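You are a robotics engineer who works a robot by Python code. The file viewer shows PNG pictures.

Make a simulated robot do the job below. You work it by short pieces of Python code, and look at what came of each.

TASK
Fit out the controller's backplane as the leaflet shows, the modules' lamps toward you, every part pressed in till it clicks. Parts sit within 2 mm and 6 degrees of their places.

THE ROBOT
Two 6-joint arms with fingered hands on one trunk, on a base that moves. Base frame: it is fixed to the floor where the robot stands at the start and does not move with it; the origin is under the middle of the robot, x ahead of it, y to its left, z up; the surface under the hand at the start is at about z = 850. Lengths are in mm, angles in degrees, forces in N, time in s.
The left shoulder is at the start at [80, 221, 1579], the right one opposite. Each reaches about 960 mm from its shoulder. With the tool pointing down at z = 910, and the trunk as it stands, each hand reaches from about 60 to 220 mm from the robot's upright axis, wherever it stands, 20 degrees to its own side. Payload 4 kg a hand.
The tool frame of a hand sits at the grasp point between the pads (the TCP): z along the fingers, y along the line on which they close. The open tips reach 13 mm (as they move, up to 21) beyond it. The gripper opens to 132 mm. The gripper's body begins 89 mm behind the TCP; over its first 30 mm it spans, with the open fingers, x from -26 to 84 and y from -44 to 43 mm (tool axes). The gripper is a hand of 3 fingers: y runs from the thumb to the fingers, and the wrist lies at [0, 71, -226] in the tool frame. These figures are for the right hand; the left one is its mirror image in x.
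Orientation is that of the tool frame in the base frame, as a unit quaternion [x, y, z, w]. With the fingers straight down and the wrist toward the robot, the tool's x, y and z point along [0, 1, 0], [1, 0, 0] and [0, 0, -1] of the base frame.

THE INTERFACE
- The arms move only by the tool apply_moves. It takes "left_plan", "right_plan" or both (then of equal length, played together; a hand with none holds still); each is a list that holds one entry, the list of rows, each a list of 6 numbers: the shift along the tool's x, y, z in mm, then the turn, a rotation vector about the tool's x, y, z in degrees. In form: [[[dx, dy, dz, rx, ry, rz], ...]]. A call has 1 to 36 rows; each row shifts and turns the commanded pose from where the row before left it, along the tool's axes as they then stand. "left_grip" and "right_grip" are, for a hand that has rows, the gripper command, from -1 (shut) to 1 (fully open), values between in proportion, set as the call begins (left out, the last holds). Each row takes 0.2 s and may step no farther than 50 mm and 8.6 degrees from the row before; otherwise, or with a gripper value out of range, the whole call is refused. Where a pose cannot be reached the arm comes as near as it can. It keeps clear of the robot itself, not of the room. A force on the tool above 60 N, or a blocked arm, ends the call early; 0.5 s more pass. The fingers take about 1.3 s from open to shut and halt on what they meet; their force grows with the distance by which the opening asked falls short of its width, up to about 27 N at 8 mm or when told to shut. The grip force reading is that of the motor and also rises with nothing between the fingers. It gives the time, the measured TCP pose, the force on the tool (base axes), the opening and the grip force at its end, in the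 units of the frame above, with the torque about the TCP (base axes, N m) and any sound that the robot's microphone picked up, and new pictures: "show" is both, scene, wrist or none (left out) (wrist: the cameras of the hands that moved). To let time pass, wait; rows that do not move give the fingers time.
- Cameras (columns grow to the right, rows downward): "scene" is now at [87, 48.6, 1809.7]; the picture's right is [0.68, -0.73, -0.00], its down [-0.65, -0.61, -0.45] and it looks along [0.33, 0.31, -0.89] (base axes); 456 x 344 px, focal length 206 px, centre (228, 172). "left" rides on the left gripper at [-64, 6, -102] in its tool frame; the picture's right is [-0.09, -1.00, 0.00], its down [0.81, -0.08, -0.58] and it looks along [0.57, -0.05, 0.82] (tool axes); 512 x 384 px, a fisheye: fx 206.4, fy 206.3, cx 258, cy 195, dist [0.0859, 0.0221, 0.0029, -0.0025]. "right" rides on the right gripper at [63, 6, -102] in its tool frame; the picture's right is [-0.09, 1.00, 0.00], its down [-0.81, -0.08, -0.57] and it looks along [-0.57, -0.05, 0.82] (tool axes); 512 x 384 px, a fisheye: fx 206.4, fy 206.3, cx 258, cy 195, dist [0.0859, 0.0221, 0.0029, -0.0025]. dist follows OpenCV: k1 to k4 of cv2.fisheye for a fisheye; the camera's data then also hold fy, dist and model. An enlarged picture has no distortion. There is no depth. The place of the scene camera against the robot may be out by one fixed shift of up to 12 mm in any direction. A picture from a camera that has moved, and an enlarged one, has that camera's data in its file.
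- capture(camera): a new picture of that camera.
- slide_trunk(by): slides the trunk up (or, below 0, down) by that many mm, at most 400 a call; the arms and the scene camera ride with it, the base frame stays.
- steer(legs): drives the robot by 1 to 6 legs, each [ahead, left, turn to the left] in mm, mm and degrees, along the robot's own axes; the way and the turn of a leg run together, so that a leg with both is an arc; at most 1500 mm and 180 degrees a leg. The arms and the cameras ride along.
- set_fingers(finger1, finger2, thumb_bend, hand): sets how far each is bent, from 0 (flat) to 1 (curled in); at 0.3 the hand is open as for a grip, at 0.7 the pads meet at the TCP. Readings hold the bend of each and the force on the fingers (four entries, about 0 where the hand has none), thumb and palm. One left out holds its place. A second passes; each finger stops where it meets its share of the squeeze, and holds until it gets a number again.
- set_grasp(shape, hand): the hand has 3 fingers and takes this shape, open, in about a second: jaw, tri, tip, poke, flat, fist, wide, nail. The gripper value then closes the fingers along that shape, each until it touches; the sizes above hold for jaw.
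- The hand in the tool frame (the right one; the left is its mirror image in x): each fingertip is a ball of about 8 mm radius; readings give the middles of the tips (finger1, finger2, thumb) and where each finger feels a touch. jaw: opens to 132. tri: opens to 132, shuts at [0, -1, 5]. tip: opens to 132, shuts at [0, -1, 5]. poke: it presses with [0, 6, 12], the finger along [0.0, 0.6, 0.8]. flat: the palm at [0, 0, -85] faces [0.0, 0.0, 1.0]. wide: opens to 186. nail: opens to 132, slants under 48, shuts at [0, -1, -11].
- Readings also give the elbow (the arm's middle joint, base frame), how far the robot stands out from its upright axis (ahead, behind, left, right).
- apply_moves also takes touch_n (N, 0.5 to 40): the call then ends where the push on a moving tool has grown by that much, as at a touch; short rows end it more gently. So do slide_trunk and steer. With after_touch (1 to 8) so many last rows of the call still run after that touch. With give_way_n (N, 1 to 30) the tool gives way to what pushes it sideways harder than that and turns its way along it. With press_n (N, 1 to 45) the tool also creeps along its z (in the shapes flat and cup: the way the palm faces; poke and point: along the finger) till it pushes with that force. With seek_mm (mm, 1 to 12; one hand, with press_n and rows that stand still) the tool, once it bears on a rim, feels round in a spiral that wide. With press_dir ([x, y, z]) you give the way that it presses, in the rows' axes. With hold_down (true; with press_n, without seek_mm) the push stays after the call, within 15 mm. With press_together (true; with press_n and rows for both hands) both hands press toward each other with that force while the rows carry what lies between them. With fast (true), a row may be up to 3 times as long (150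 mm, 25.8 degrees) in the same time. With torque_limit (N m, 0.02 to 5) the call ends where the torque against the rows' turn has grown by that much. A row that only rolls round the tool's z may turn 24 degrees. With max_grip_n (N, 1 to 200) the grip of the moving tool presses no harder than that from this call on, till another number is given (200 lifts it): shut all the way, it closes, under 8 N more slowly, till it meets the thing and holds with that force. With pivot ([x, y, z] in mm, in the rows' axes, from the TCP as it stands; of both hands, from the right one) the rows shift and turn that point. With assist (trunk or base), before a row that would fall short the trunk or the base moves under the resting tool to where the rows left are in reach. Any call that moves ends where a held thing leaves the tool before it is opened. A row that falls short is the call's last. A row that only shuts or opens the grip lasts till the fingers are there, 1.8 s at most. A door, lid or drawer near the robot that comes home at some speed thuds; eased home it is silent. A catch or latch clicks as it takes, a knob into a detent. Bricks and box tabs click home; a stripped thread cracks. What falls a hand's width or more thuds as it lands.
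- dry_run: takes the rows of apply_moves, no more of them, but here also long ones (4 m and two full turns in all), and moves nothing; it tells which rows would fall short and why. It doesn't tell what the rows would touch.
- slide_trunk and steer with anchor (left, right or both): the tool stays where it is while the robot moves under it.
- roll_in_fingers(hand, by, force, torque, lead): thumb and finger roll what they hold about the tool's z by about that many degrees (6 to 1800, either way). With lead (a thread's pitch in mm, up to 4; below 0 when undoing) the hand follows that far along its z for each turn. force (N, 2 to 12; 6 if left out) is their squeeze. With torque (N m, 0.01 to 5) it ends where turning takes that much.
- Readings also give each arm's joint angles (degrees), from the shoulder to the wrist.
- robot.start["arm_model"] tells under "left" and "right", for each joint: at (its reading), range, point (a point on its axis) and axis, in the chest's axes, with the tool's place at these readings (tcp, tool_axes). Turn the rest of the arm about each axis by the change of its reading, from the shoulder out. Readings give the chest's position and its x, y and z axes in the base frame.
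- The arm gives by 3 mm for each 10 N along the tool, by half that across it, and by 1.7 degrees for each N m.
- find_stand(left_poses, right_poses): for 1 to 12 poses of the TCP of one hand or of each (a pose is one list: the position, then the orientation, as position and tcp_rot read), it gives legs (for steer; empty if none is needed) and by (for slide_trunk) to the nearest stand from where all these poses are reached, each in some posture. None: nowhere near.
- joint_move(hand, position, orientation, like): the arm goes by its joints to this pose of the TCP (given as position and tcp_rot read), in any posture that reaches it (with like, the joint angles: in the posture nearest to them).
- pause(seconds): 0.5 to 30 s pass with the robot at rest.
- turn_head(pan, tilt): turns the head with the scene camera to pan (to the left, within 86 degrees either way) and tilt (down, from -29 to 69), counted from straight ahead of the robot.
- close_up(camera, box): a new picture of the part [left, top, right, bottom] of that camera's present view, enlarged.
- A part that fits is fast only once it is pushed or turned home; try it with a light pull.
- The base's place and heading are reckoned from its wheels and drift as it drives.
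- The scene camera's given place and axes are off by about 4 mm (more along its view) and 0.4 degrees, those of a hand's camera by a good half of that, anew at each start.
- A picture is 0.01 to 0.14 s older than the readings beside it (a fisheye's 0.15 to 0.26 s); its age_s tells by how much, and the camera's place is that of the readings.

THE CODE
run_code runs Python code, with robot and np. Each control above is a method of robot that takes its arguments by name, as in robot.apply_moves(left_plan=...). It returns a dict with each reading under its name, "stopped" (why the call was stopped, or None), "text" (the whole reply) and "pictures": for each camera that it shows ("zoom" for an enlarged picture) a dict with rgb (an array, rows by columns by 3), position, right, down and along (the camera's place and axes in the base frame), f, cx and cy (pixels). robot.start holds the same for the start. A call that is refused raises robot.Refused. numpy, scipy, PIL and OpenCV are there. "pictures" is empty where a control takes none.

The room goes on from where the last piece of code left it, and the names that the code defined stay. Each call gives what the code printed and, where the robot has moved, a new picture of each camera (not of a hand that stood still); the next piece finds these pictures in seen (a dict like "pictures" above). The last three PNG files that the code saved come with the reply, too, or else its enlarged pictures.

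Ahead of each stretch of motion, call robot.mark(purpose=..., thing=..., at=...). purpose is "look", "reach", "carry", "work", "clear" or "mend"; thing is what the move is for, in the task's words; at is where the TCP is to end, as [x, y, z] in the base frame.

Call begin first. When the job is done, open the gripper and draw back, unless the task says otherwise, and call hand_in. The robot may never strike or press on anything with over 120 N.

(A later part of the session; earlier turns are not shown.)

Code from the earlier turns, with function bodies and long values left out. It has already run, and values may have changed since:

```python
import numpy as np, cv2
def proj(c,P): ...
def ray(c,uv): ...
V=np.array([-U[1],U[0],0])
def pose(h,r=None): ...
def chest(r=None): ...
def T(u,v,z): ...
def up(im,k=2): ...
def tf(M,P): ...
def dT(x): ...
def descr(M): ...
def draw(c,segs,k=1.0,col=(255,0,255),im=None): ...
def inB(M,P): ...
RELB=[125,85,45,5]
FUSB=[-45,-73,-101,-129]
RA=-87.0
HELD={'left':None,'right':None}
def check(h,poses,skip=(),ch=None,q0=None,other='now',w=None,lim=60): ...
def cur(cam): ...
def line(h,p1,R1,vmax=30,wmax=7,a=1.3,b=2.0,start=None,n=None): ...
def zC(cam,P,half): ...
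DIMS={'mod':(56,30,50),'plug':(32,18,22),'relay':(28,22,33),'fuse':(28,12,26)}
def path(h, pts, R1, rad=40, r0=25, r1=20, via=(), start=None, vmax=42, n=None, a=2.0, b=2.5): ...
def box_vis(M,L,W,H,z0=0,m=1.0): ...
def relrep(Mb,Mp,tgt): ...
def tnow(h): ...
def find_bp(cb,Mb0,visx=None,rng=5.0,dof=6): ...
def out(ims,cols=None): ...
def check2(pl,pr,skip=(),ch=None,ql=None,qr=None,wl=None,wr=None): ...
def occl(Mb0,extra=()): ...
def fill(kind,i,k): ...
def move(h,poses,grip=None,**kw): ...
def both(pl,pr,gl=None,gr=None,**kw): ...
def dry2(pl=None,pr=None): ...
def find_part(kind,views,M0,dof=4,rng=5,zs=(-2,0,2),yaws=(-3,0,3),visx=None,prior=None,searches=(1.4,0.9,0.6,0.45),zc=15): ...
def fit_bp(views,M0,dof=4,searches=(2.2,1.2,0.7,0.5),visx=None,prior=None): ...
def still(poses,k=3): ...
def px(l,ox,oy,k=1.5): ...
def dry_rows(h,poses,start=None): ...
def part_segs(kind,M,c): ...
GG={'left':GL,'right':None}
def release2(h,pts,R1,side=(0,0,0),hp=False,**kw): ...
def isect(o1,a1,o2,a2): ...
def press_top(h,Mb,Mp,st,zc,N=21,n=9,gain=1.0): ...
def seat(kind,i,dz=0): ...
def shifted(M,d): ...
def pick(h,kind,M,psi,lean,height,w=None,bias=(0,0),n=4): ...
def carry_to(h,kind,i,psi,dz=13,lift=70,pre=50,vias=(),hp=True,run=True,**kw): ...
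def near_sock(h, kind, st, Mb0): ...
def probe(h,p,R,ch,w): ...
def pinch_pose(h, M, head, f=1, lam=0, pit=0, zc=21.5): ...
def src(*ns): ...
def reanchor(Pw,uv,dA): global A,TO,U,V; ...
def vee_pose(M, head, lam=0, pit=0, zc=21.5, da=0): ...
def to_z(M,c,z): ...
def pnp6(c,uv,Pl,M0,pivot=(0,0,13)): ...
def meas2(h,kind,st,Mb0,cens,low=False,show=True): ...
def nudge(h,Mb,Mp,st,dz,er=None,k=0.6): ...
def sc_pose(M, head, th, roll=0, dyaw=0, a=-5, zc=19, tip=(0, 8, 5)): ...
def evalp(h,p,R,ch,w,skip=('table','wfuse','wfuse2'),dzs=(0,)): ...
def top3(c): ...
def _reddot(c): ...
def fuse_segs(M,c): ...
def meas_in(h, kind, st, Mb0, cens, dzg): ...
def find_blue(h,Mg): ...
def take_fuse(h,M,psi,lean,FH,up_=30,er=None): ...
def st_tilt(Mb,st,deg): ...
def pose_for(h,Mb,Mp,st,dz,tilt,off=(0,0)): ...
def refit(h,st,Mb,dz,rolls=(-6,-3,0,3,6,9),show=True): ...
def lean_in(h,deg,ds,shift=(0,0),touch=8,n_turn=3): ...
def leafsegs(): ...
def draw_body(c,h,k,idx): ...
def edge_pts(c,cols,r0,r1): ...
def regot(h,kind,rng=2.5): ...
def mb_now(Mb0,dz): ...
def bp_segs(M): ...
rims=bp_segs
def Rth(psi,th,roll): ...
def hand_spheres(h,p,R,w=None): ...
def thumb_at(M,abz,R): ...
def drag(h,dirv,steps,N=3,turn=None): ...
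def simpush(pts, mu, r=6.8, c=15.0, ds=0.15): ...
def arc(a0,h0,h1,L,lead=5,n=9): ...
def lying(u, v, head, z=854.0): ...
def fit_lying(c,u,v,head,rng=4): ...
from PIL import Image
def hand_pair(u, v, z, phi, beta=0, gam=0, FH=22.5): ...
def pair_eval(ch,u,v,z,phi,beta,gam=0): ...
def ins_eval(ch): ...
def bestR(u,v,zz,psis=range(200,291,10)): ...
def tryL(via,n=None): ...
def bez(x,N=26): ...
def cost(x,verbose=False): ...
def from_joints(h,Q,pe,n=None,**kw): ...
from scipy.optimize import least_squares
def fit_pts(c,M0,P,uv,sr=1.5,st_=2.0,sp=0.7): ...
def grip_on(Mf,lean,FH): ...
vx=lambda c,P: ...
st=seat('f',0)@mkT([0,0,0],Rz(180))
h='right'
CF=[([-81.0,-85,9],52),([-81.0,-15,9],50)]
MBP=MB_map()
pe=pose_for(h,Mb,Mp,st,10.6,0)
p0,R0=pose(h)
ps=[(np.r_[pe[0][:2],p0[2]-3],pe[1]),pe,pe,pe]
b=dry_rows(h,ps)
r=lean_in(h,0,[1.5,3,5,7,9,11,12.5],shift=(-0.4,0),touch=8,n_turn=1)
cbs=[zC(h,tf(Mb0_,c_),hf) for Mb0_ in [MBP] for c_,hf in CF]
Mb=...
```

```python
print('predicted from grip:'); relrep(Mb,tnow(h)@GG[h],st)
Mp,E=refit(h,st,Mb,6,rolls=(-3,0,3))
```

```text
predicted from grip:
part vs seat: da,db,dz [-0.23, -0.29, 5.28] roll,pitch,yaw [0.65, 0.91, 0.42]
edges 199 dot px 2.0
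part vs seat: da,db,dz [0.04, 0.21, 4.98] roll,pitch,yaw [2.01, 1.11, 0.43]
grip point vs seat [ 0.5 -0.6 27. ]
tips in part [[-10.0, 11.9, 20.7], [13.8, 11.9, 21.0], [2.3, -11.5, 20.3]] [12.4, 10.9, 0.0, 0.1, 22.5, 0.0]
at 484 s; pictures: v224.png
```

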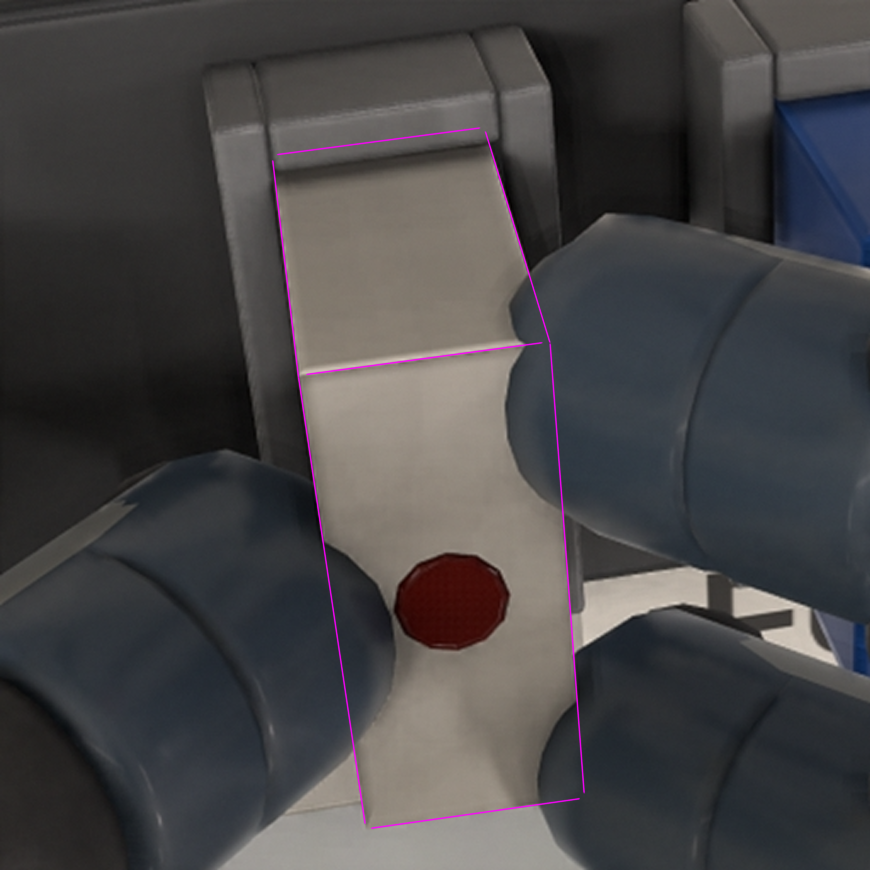

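```python
r=press_top(h,Mb,Mp,st,21.0,N=21,n=9,gain=0.8)
print([l for l in r['text'].split('\n') if 'heard' in l], r[h+'_finger forces'], r.get(h+'_touch'))
cur(h); cbs=[zC(h,tf(MBP,c_),hf) for c_,hf in CF]
for Mb0 in (Mb,MBP@dT([0,0,1,0,0,0]),MBP@dT([1.5,0.3,0,0,0,0])):
    Mx=find_bp(cbs,Mb0,occl(Mb0,[box_vis(Mb0@st,28,12,26,m=2.0)]),rng=3.5,dof=4); print(descr(Mx))
    if np.linalg.norm(Mx[:3,3]-MBP[:3,3])<8: Mb=Mx; break
Mp,E=refit(h,st,Mb,0.5,rolls=(-3,0,3))
```

```text
shift 0.36 -0.43
right t=486.3 stop=None uvz=[414.5, -273.4, 891.8] F=[-0.8, -3.5, 21.2] w=8.0 q=[-16, -9, 0, 94, 31, -77, 102] chest=1571.6
  >> right_mean force: [0.41, -2.11, 17.76]
  >> heard: snap
['heard: snap'] [18.8, 17.0, 0.0, 0.1, 29.7, 0.0] [[12.5, 10.2, 5.2], [-11.7, 9.3, 4.2], [0.3, -5.8, 3.1]]
fit [(103, 0), (115, 0)] med 0.049 inl 0.97
([502.67, -229.54, 867.5], [-0.52, 0.0, 0.0])
edges 182 dot px 0.7
part vs seat: da,db,dz [0.97, 0.17, 0.91] roll,pitch,yaw [1.88, -1.62, 0.39]
grip point vs seat [ 0.3 -0.6 22.9]
tips in part [[-10.3, 11.6, 21.1], [13.5, 11.6, 20.1], [1.5, -11.4, 20.0]] [18.8, 17.0, 0.0, 0.1, 29.7, 0.0]
at 486 s; pictures: scene, right, v225.png
```

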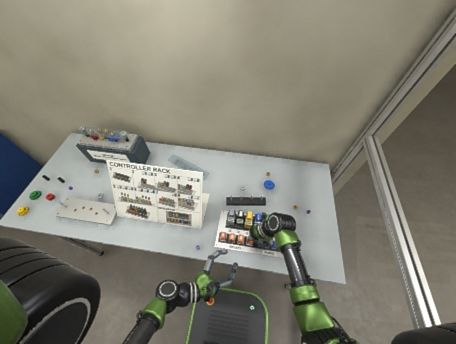

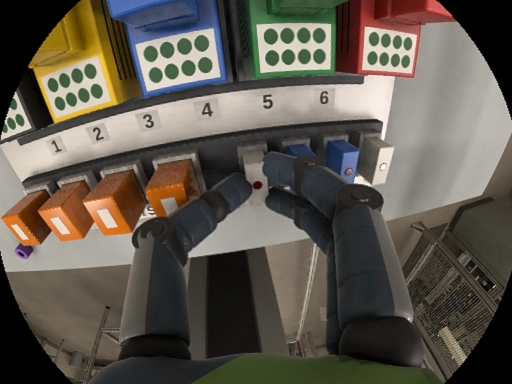

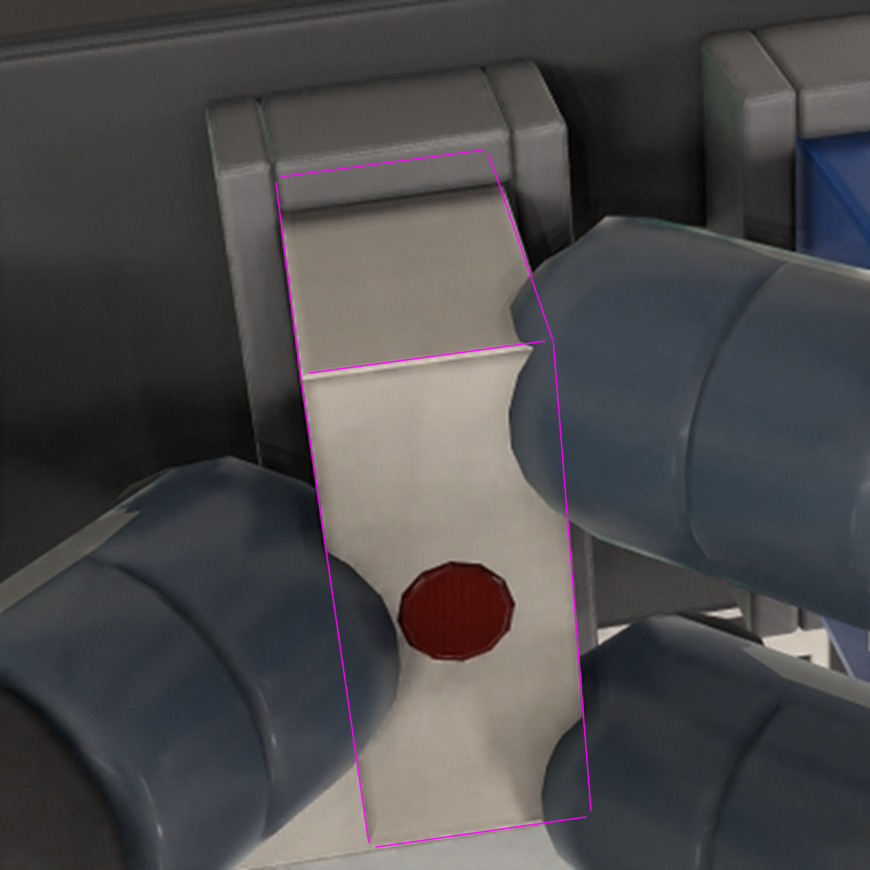

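```python
p0,R0=pose(h)
ps=still(release2(h,[p0+[0,0,50],p0+[0,0,72]],R0,side=(0,2.2),vmax=24),1); HELD[h]=[]
check(h,ps[3:],w=17,lim=30); b=dry_rows(h,ps); assert not b[0],b
robot.mark(purpose='clear',thing='white fuse',at=[float(x) for x in ps[-1][0].round(0)])
r=move(h,ps,grip=17); fill('f',0,'fuse'); print([l for l in r['text'].split('\n') if 'heard' in l], r[h+'_finger forces'])
c=cur(h); Image.fromarray(c['rgb']).resize((1280,960),Image.LANCZOS).save('r.png')
```

```text
right rows 5 bad [] end q [-16.0, -9.0, 0.0, 106.0, 30.0, -88.0, 108.0] minmargin 27.4 {'plate': (26, 0), 'r3': (15, 0), 'f1': (19, 0)}
right t=488.1 stop=None uvz=[412.7, -275.1, 967.7] F=[0.4, 0.5, 0.2] w=18.2 q=[-16, -10, 0, 107, 31, -88, 108] chest=1572.2 err=[-1.8, -1.6, 3.9]
[] [0.0, 0.0, 0.0, 0.0, 0.0, 0.1]
at 488 s; pictures: scene, right, r.png
```

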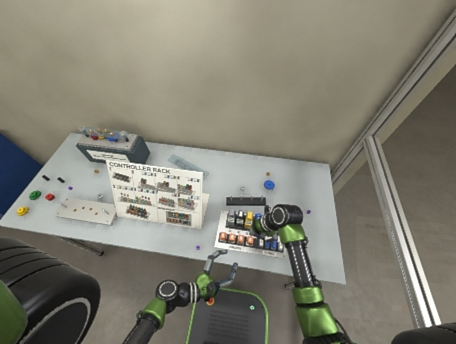

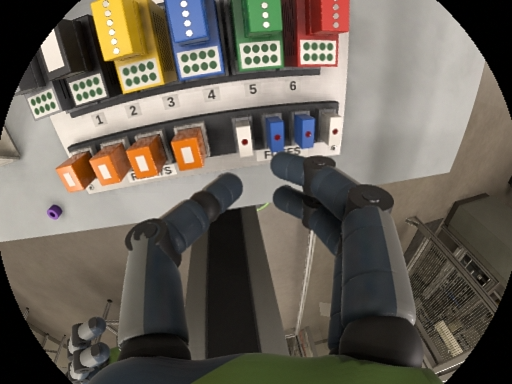

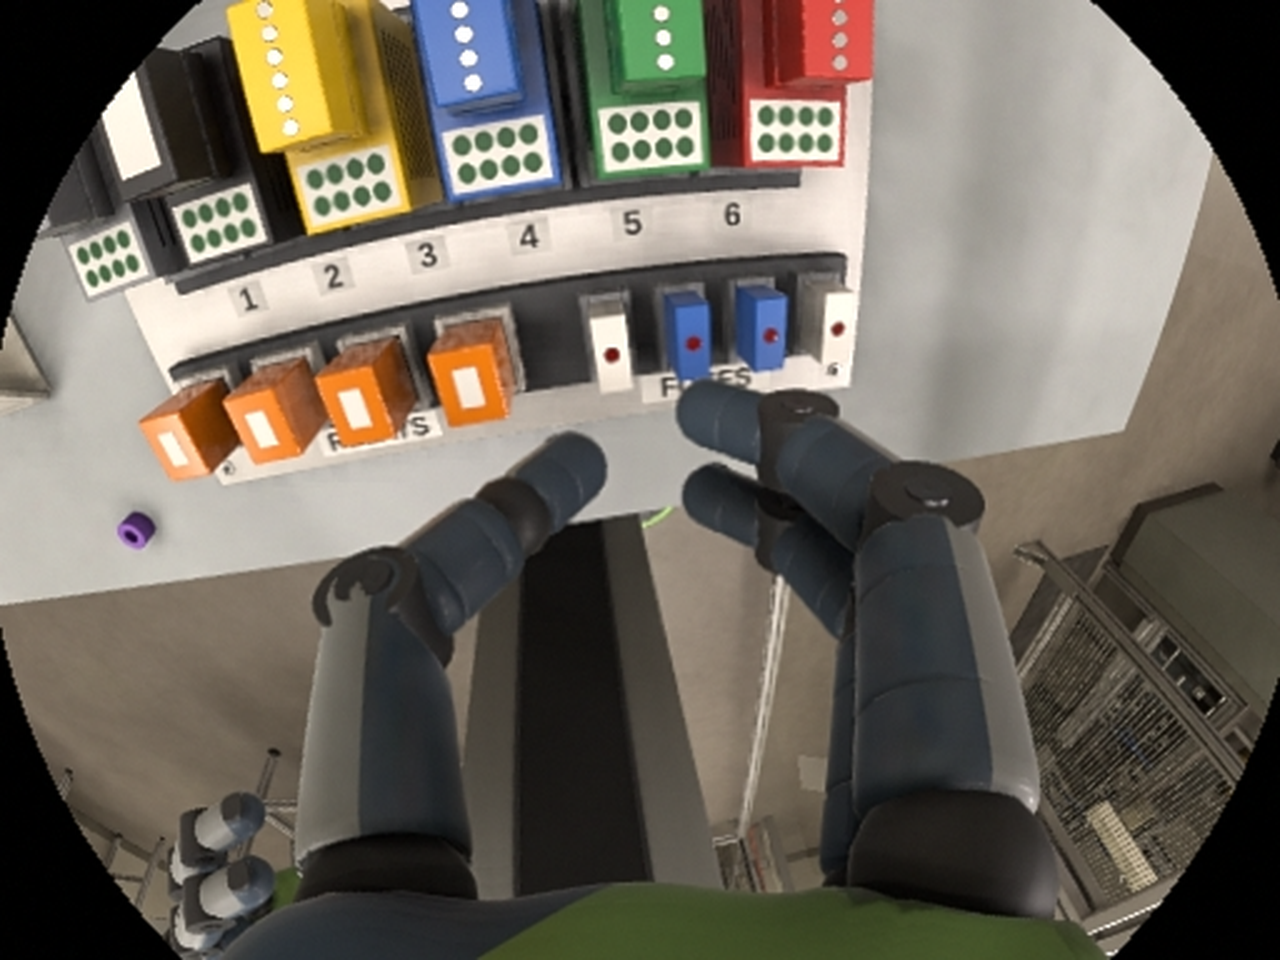

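```python
cur(h); cbs=[zC(h,tf(MBP,c_),hf) for c_,hf in CF]
Mb=find_bp(cbs,MBP,occl(MBP),rng=3.5,dof=4); print(descr(Mb))
ims=[]
for kind,k,n,Hh in (('fuse','f',4,26),('relay','r',4,36)):
    for i in range(n):
        s_=seat(k,i); M0=Mb@s_; cp=zC(h,tf(M0,[0,0,Hh*0.7]),27)
        try:
            M=find_part(kind,cp,M0,dof=6,rng=0,searches=(0.9,0.55,0.4),zc=Hh*0.8,visx=lambda c,P:inB(Mb,P)[:,2]>12)
            print(kind,i,end=' '); relrep(Mb,M,s_); ims.append(draw(cp,part_segs(kind,M0,cp),0.9))
        except Exception as e: print(kind,i,'err',e)
out(ims[:4]); out(ims[4:])
cur('scene'); zs=zC('scene',T(500,215,1010),215); Image.fromarray(zs['rgb']).resize((1368,1032),Image.LANCZOS).save('leaf.png')
```

```text
fit [(226, 0), (221, 0)] med 0.052 inl 1.0
([502.54, -230.57, 869.8], [-0.5, 0.0, 0.0])
fit [(192, 1)] med 0.007 inl 1.0
fuse 0 part vs seat: da,db,dz [-0.32, -0.18, 1.59] roll,pitch,yaw [-1.77, 0.79, 0.35]
fit [(110, 1)] med 0.012 inl 1.0
fuse 1 part vs seat: da,db,dz [-0.28, -0.44, 1.59] roll,pitch,yaw [-0.33, 1.56, -0.51]
fit [(129, 1)] med 0.018 inl 0.98
fuse 2 part vs seat: da,db,dz [0.15, -0.11, 2.25] roll,pitch,yaw [1.03, 0.8, 0.46]
fit [(138, 1)] med 0.051 inl 1.0
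fuse 3 part vs seat: da,db,dz [0.08, -0.28, 1.89] roll,pitch,yaw [-1.44, 1.02, 1.23]
fit [(226, 0)] med 0.024 inl 0.99
relay 0 part vs seat: da,db,dz [0.25, -0.93, 1.41] roll,pitch,yaw [-3.18, 0.39, -0.83]
fit [(227, 0)] med 0.021 inl 1.0
relay 1 part vs seat: da,db,dz [0.39, -0.67, 0.71] roll,pitch,yaw [-0.35, -0.48, -0.37]
fit [(154, 0)] med 0.023 inl 0.9
relay 2 part vs seat: da,db,dz [0.75, -0.06, 1.74] roll,pitch,yaw [0.79, -0.17, -0.85]
fit [(240, 0)] med 0.02 inl 0.99
relay 3 part vs seat: da,db,dz [0.45, -0.34, 0.61] roll,pitch,yaw [-0.33, -0.56, 0.49]
at 488 s; pictures: v226.png, v227.png, leaf.png
```

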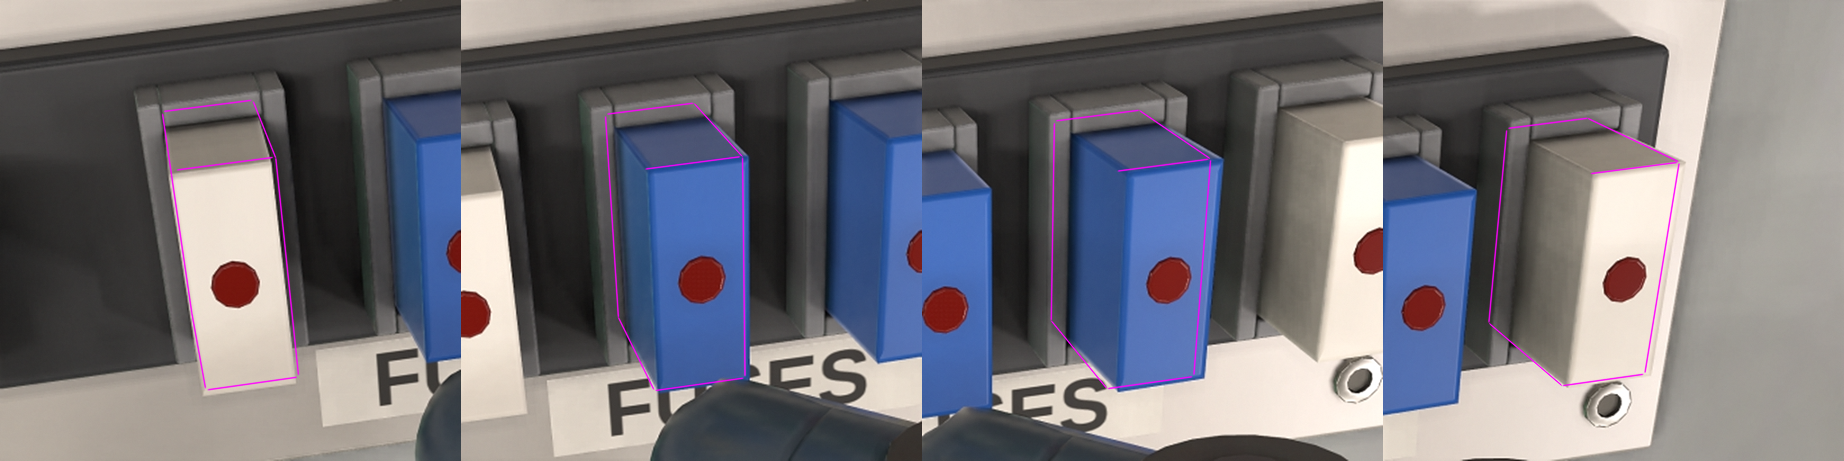

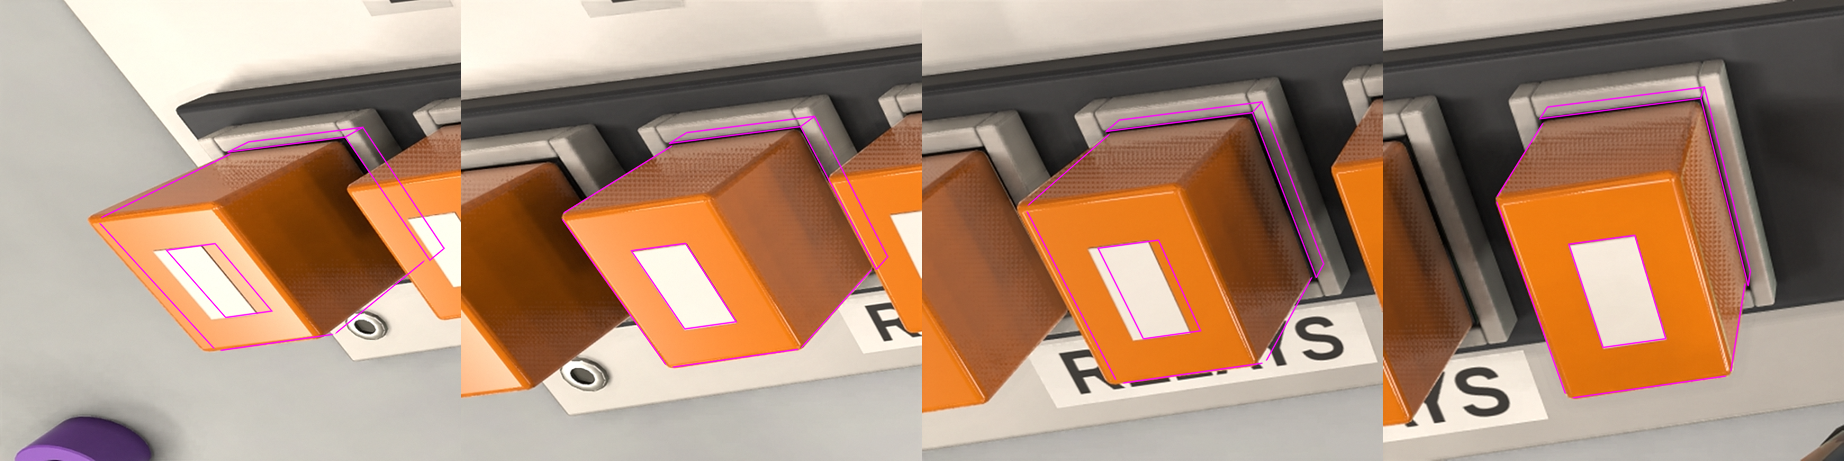

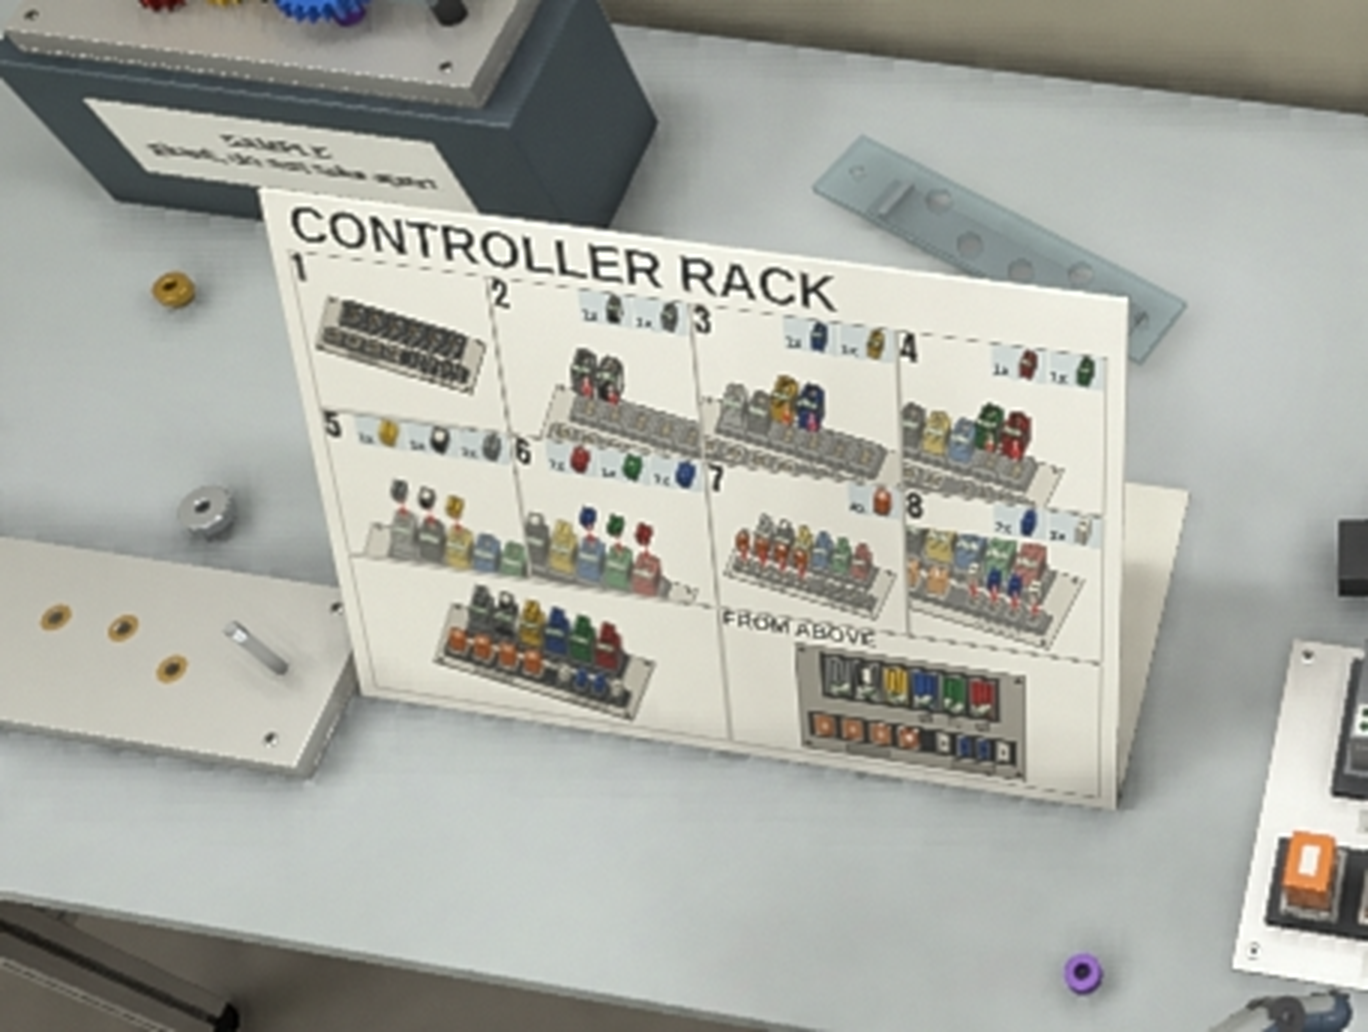

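```python
cl=cur('left'); z1=zC('left',tf(MBP,[-87,-110,15]),70); z2=zC('left',tf(MBP,[-87,65,18]),85)
Image.fromarray(cl['rgb']).resize((1024,768),Image.LANCZOS).save('l.png')
out([up(z1['rgb'],1.8) if not isinstance(up(z1['rgb'],1.8),dict) else None, up(z2['rgb'],1.8)])
```

```text
at 488 s; pictures: l.png, v228.png
```

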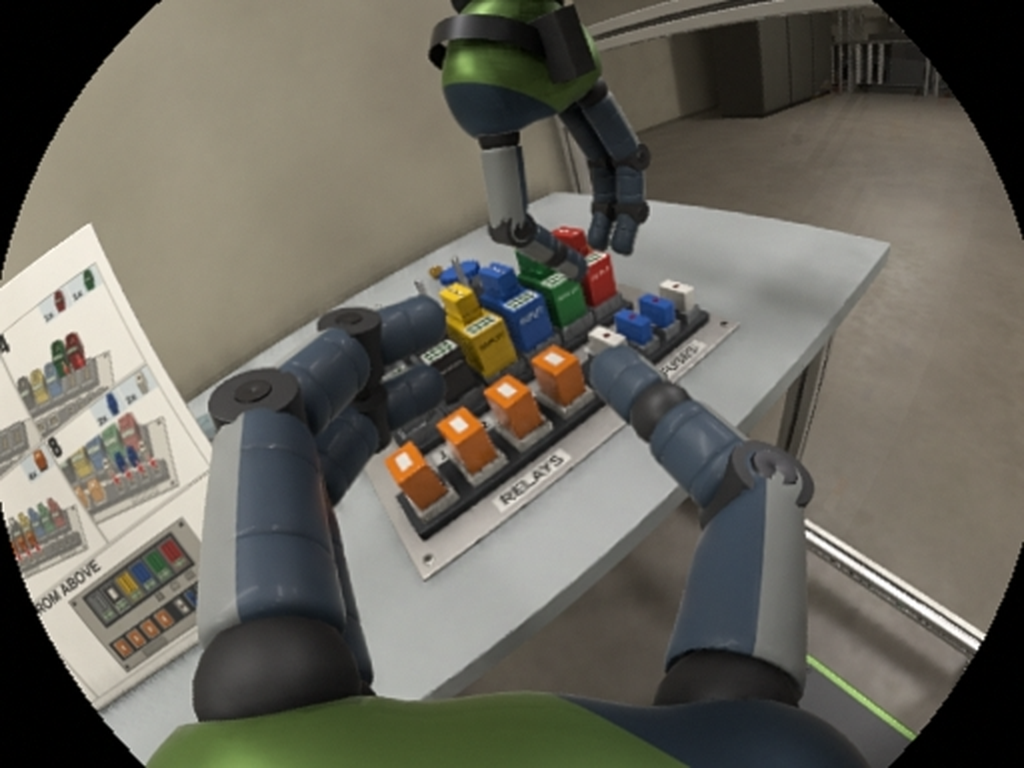

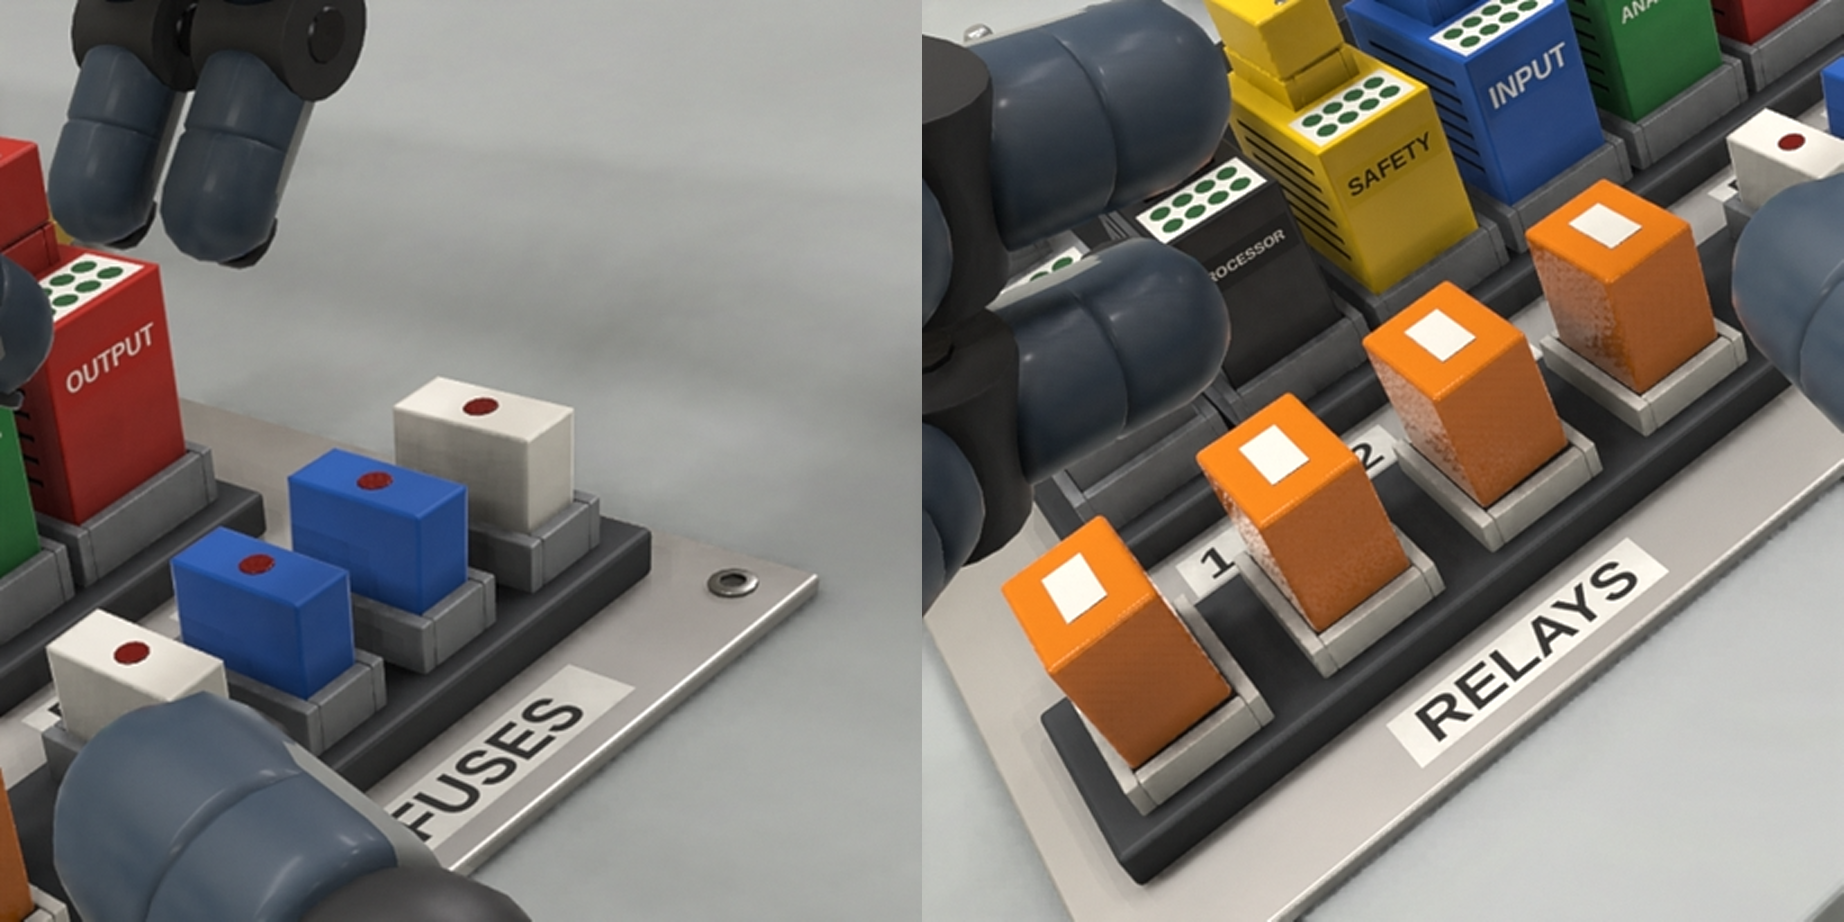

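```python
import cv2
def blob(c,P,kind):
    rgb=c['rgb'].astype(float); uv=proj(c,np.atleast_2d(P))[0]
    if kind=='dot': m=(rgb[...,0]>rgb[...,1]*1.9)&(rgb[...,0]>rgb[...,2]*1.7)&(rgb[...,0]>50)&(rgb[...,0]<190)
    else: m=(rgb.min(2)>185)&(rgb.max(2)-rgb.min(2)<35)
    n,lab,stt,cen=cv2.connectedComponentsWithStats(m.astype(np.uint8))
    k=min((i for i in range(1,n) if stt[i,4]>60),key=lambda i:np.linalg.norm(cen[i]-uv)); return cen[k]
cur('left'); cur('right')
zl_=[zC('left',tf(MBP,[-87,-110,15]),60),zC('left',tf(MBP,[-87,105,10]),55),zC('left',tf(MBP,[-87,25,10]),55)]
vxl=occl(MBP)
MbL=find_bp(zl_,MBP,vxl,rng=6,dof=4); print('left',descr(MbL)); MbL6=fit_bp(zl_,MbL,dof=6,visx=occl(MbL),searches=(0.8,0.5)); print(descr(MbL6))
zr_=[zC('right',tf(MBP,c_),hf) for c_,hf in CF]+[zC('right',tf(MBP,[-87,85,9]),55)]
MbR=find_bp(zr_,MBP,occl(MBP),rng=3.5,dof=4); MbR6=fit_bp(zr_,MbR,dof=6,visx=occl(MbR),searches=(0.8,0.5)); print('right',descr(MbR6))
def tri(obs):
    Aa=np.zeros((3,3)); bb=np.zeros(3)
    for c,uv,M in obs:
        o=inB(M,np.array([c['position']]))[0]; d=M[:3,:3].T@ray(c,np.array([uv]))[0]; d/=np.linalg.norm(d); Pm=np.eye(3)-np.outer(d,d); Aa+=Pm; bb+=Pm@o
    return np.linalg.solve(Aa,bb)
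for k,kind,Hh in (('f','dot',26.3),('r','lab',None)):
    Hh=Hh or DIMS['relay'][2]
    for i in range(4):
        Pb=seat(k,i)[:3,3]+[0,0,Hh]; obs=[]
        for cam,M in (('left',MbL6),('right',MbR6)):
            c=zC(cam,tf(M,Pb),20); obs.append((c,blob(c,tf(M,Pb),kind),M))
        print(k,i,'top vs nominal',(tri(obs)-Pb).round(2))
out([draw(zl_[0],rims(MbL6),1.2),draw(zl_[1],rims(MbL6),1.2),draw(zl_[2],rims(MbL6),1.2)])
```

```text
fit [(0, 0), (0, 0), (0, 0)] med 0.0 inl 1.0
left ([6517.14, -271.11, 864.45], [3.5, 0.0, 0.0])
fit [(0, 0), (0, 0), (0, 0)] med 0.0 inl 1.0
([6517.14, -271.11, 864.45], [3.5, 0.0, 0.0])
fit [(226, 0), (221, 0), (109, 0)] med 0.053 inl 1.0
fit [(223, 0), (217, 0), (107, 0)] med 0.047 inl 0.99
right ([502.55, -230.55, 869.75], [-0.49, -0.0, -0.1])
Traceback (most recent call last):
  File "code377", line 25, in <module>
    c=zC(cam,tf(M,Pb),20); obs.append((c,blob(c,tf(M,Pb),kind),M))
                                         ~~~~^^^^^^^^^^^^^^^^^
  File "code377", line 8, in blob
    k=min((i for i in range(1,n) if stt[i,4]>60),key=lambda i:np.linalg.norm(cen[i]-uv)); return cen[k]
ValueError: min() iterable argument is empty
at 488 s; pictures: 1368_zoom.png, 1369_zoom.png, 1370_zoom.png
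```

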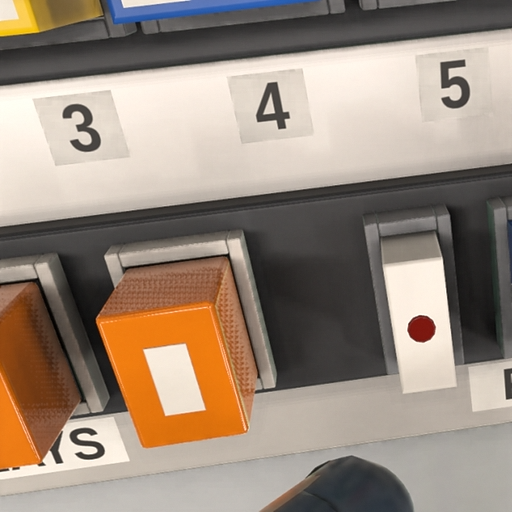

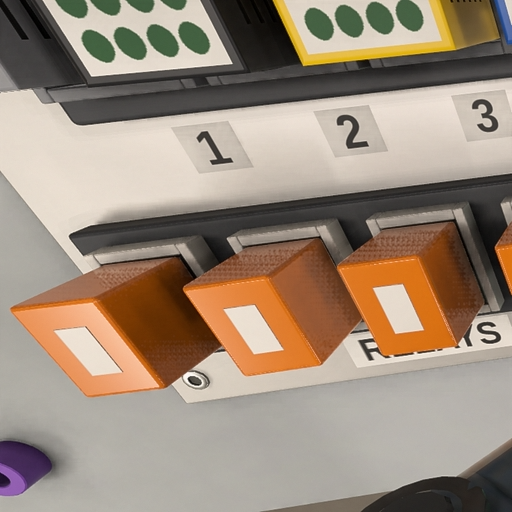

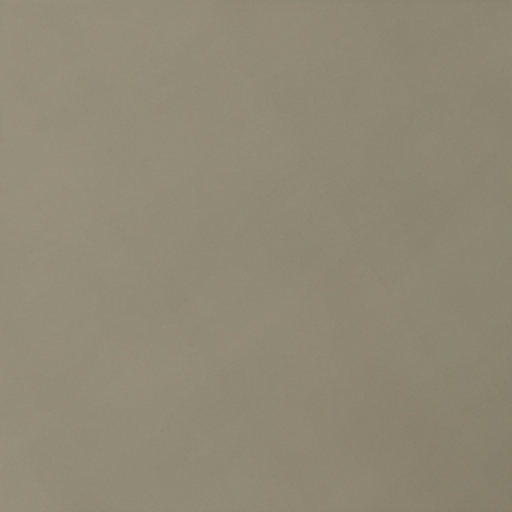

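```python
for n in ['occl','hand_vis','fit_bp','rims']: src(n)
out([draw(zl_[0],rims(MBP),1.75),draw(zl_[1],rims(MBP),1.75)])
```

```text
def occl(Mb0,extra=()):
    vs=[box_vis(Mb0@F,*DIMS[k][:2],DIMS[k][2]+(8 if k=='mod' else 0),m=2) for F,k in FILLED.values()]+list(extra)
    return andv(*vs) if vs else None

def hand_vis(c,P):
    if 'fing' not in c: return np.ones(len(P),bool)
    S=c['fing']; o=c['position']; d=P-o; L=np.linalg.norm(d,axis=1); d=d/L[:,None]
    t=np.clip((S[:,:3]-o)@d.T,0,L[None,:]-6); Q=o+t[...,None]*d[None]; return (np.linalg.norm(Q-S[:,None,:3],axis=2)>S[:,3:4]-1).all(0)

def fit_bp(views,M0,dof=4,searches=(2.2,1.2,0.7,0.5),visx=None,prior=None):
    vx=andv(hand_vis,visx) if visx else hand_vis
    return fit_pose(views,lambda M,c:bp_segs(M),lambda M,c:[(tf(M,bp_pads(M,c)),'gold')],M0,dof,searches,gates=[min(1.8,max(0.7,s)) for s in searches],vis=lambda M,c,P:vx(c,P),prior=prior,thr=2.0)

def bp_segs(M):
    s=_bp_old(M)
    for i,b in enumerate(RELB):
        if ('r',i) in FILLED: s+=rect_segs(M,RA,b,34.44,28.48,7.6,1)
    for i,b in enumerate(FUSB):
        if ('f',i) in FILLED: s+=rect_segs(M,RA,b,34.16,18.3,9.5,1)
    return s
at 488 s; pictures: v229.png
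```

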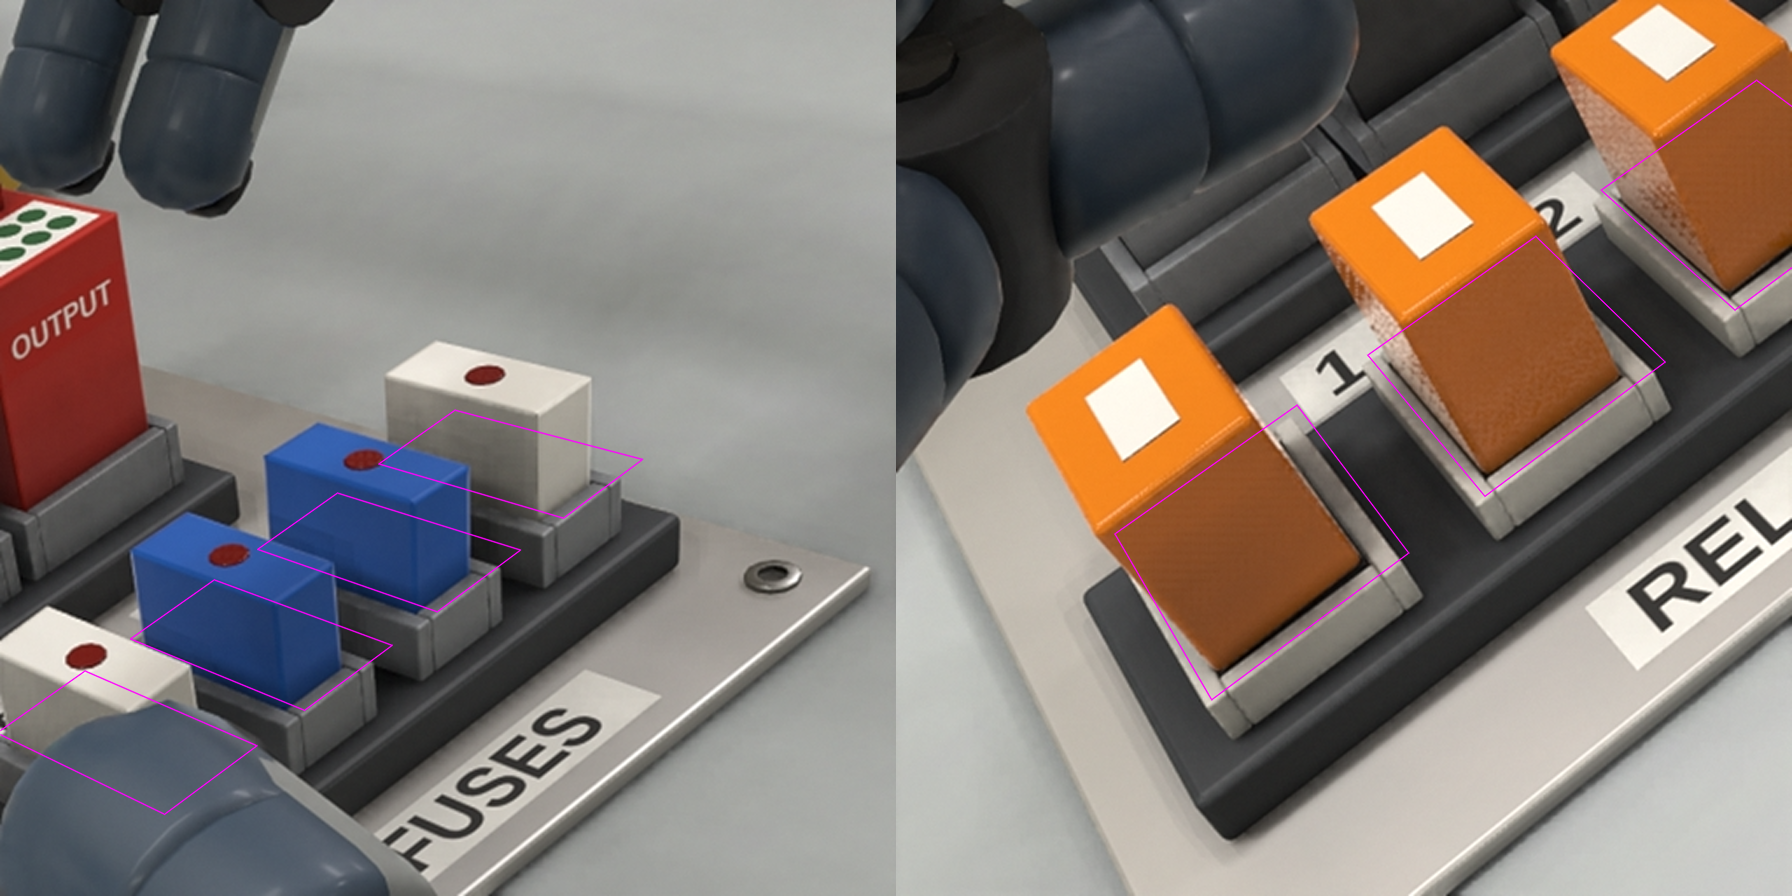

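```python
o0=[([RA-17.08,FUSB[i]+s*9.15,9.5],p) for i,s,p in [(3,1,(541,535)),(3,-1,(621,479)),(2,1,(417,630)),(2,-1,(501,570)),(1,1,(287,726)),(1,-1,(374,666))]]
o1=[([RA+a*17.22,RELB[i]+s*14.24,7.6],p) for i,a,s,p in [(0,-1,1,(1208,708)),(0,-1,-1,(1406,562)),(1,-1,1,(1483,507)),(1,-1,-1,(1657,372)),(2,-1,1,(1728,322)),(1,1,1,(1366,368)),(2,1,1,(1596,205))]]
def f(x):
    M=MBP@dT([-87,0,9,0,0,0])@dT(x)@dT([87,0,-9,0,0,0])
    return np.r_[(proj(zl_[0],tf(M,np.array([a for a,b in o0])))-px([b for a,b in o0],0,0,1.75)).ravel(),(proj(zl_[1],tf(M,np.array([a for a,b in o1])))-px([b for a,b in o1],896,0,1.75)).ravel(),x[3:]*2]
s=least_squares(f,np.zeros(6)); print(s.x.round(2),np.abs(s.fun).max().round(1)); MbL6=MBP@dT([-87,0,9,0,0,0])@dT(s.x)@dT([87,0,-9,0,0,0])
for k,kind,Hh in (('f','dot',26.3),('r','lab',None)):
    Hh=Hh or DIMS['relay'][2]
    for i in range(4):
        Pb=seat(k,i)[:3,3]+[0,0,Hh]; obs=[]
        for cam,M in (('left',MbL6),('right',MbR6)):
            c=zC(cam,tf(M,Pb),20); obs.append((c,blob(c,tf(M,Pb),kind),M))
        print(k,i,'top vs nominal',(tri(obs)-Pb).round(2))
print(DIMS)
out([draw(zl_[0],rims(MbL6),1.75),draw(zl_[1],rims(MbL6),1.75)])
```

```text
[ 2.5  0.9 -3.7  0.1  0.5  0.2] 1.7
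f 0 top vs nominal [-0.1  0.7  0.8]
f 1 top vs nominal [ 0.1 -0.4  0.7]
f 2 top vs nominal [ 0.  -1.2  0.9]
f 3 top vs nominal [ 0.1 -0.4  0.7]
r 0 top vs nominal [0.5 1.9 1. ]
r 1 top vs nominal [0.1 0.1 0.4]
r 2 top vs nominal [0.6 1.1 1. ]
r 3 top vs nominal [ 0.2 -0.   0.4]
{'mod': (56, 30, 50), 'plug': (32, 18, 23), 'relay': (28, 22, 36), 'fuse': (28, 12, 26), 'bplug': (32, 18, 23), 'gplug': (32, 18, 23), 'splug': (32, 18, 23)}
at 488 s; pictures: v230.png
```

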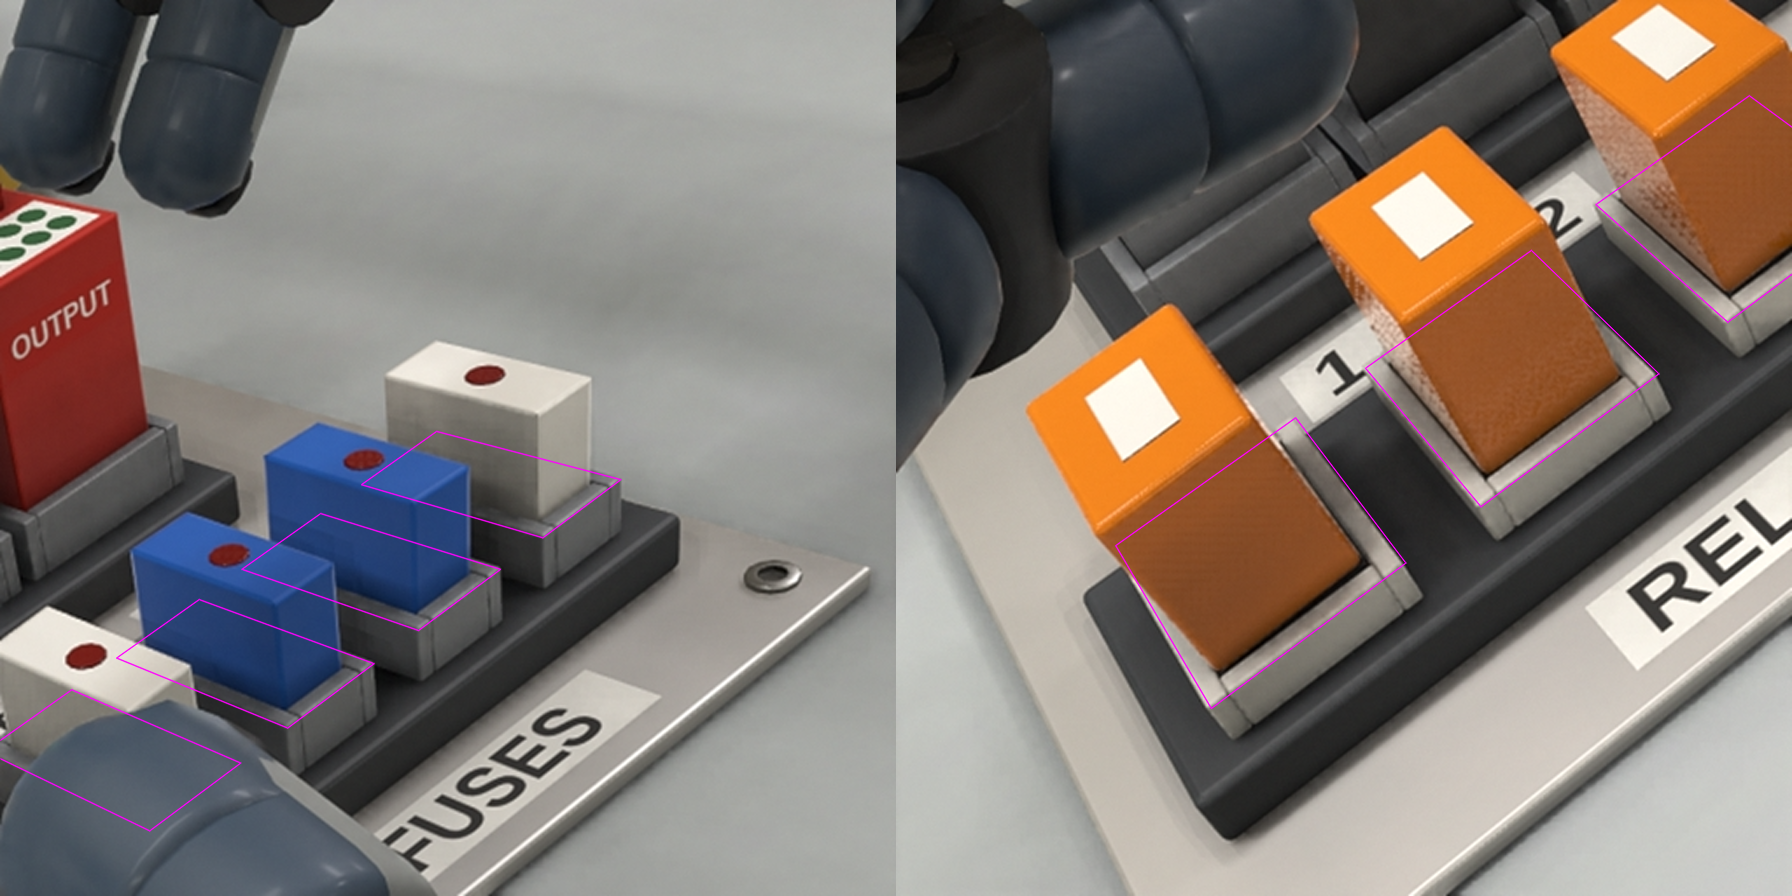

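```python
ch=chest(); pR,RR=pose('right'); pL,RL=pose('left')
pe=T(445,-330,1085); Re=Rth(262,-3,0)
pr=path('right',[pR+[0,0,45],pe],Re,rad=35,r0=10,r1=0,vmax=32)
pl=line('left',pL+[0,0,45]+10*V,RL,n=len(pr))
pr=still(pr,1); pl=still(pl,1)
ql,qr=check2(pl,pr,wl=110,wr=110); dry2(pl,pr)
```

```text
left rows 8 bad [] end q [-0.0, -45.0, 0.0, 107.0, 82.0, -67.0, -37.0] minmargin 16.4 {}
right rows 8 bad [] end q [-2.0, -5.0, 0.0, 121.0, 38.0, -105.0, 114.0] minmargin 9.9 {'r3': (48, 0), 'r2': (51, 0)}
['every row is in reach']
at 488 s; pictures: scene
```

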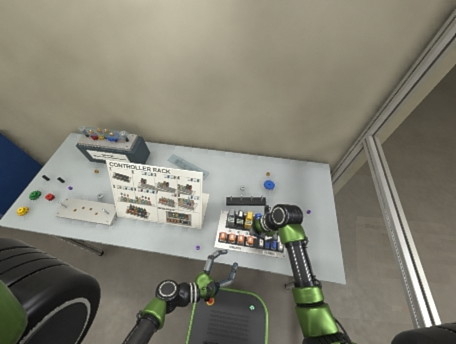

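```python
robot.mark(purpose='clear',thing='the fitted backplane',at=[float(x) for x in pe.round(0)])
r=both(pl,pr,gl=110,gr=110); print([l for l in r['text'].split('\n') if 'heard' in l])
cur('right'); cur('left'); cur('scene')
za=zC('right',tf(MBP,[-20,0,45]),165); zb=zC('left',tf(MBP,[-20,0,40]),165)
out([up(za['rgb'],1.8),up(zb['rgb'],1.8)])
```

```text
left t=490.0 stop=None uvz=[304.5, -137.9, 1043.2] F=[0.0, -0.1, -0.1] w=110.5 q=[0, -45, 0, 107, 82, -67, -38] chest=1572.2 err=[2.4, -0.3, 1.4]
right t=490.0 stop=None uvz=[444.0, -332.1, 1085.8] F=[-0.4, 0.4, -0.5] w=110.8 q=[-1, -6, 0, 123, 38, -105, 114] chest=1572.2 err=[-1.0, -2.1, 0.8]
[]
at 490 s; pictures: scene, right, left, v231.png
```

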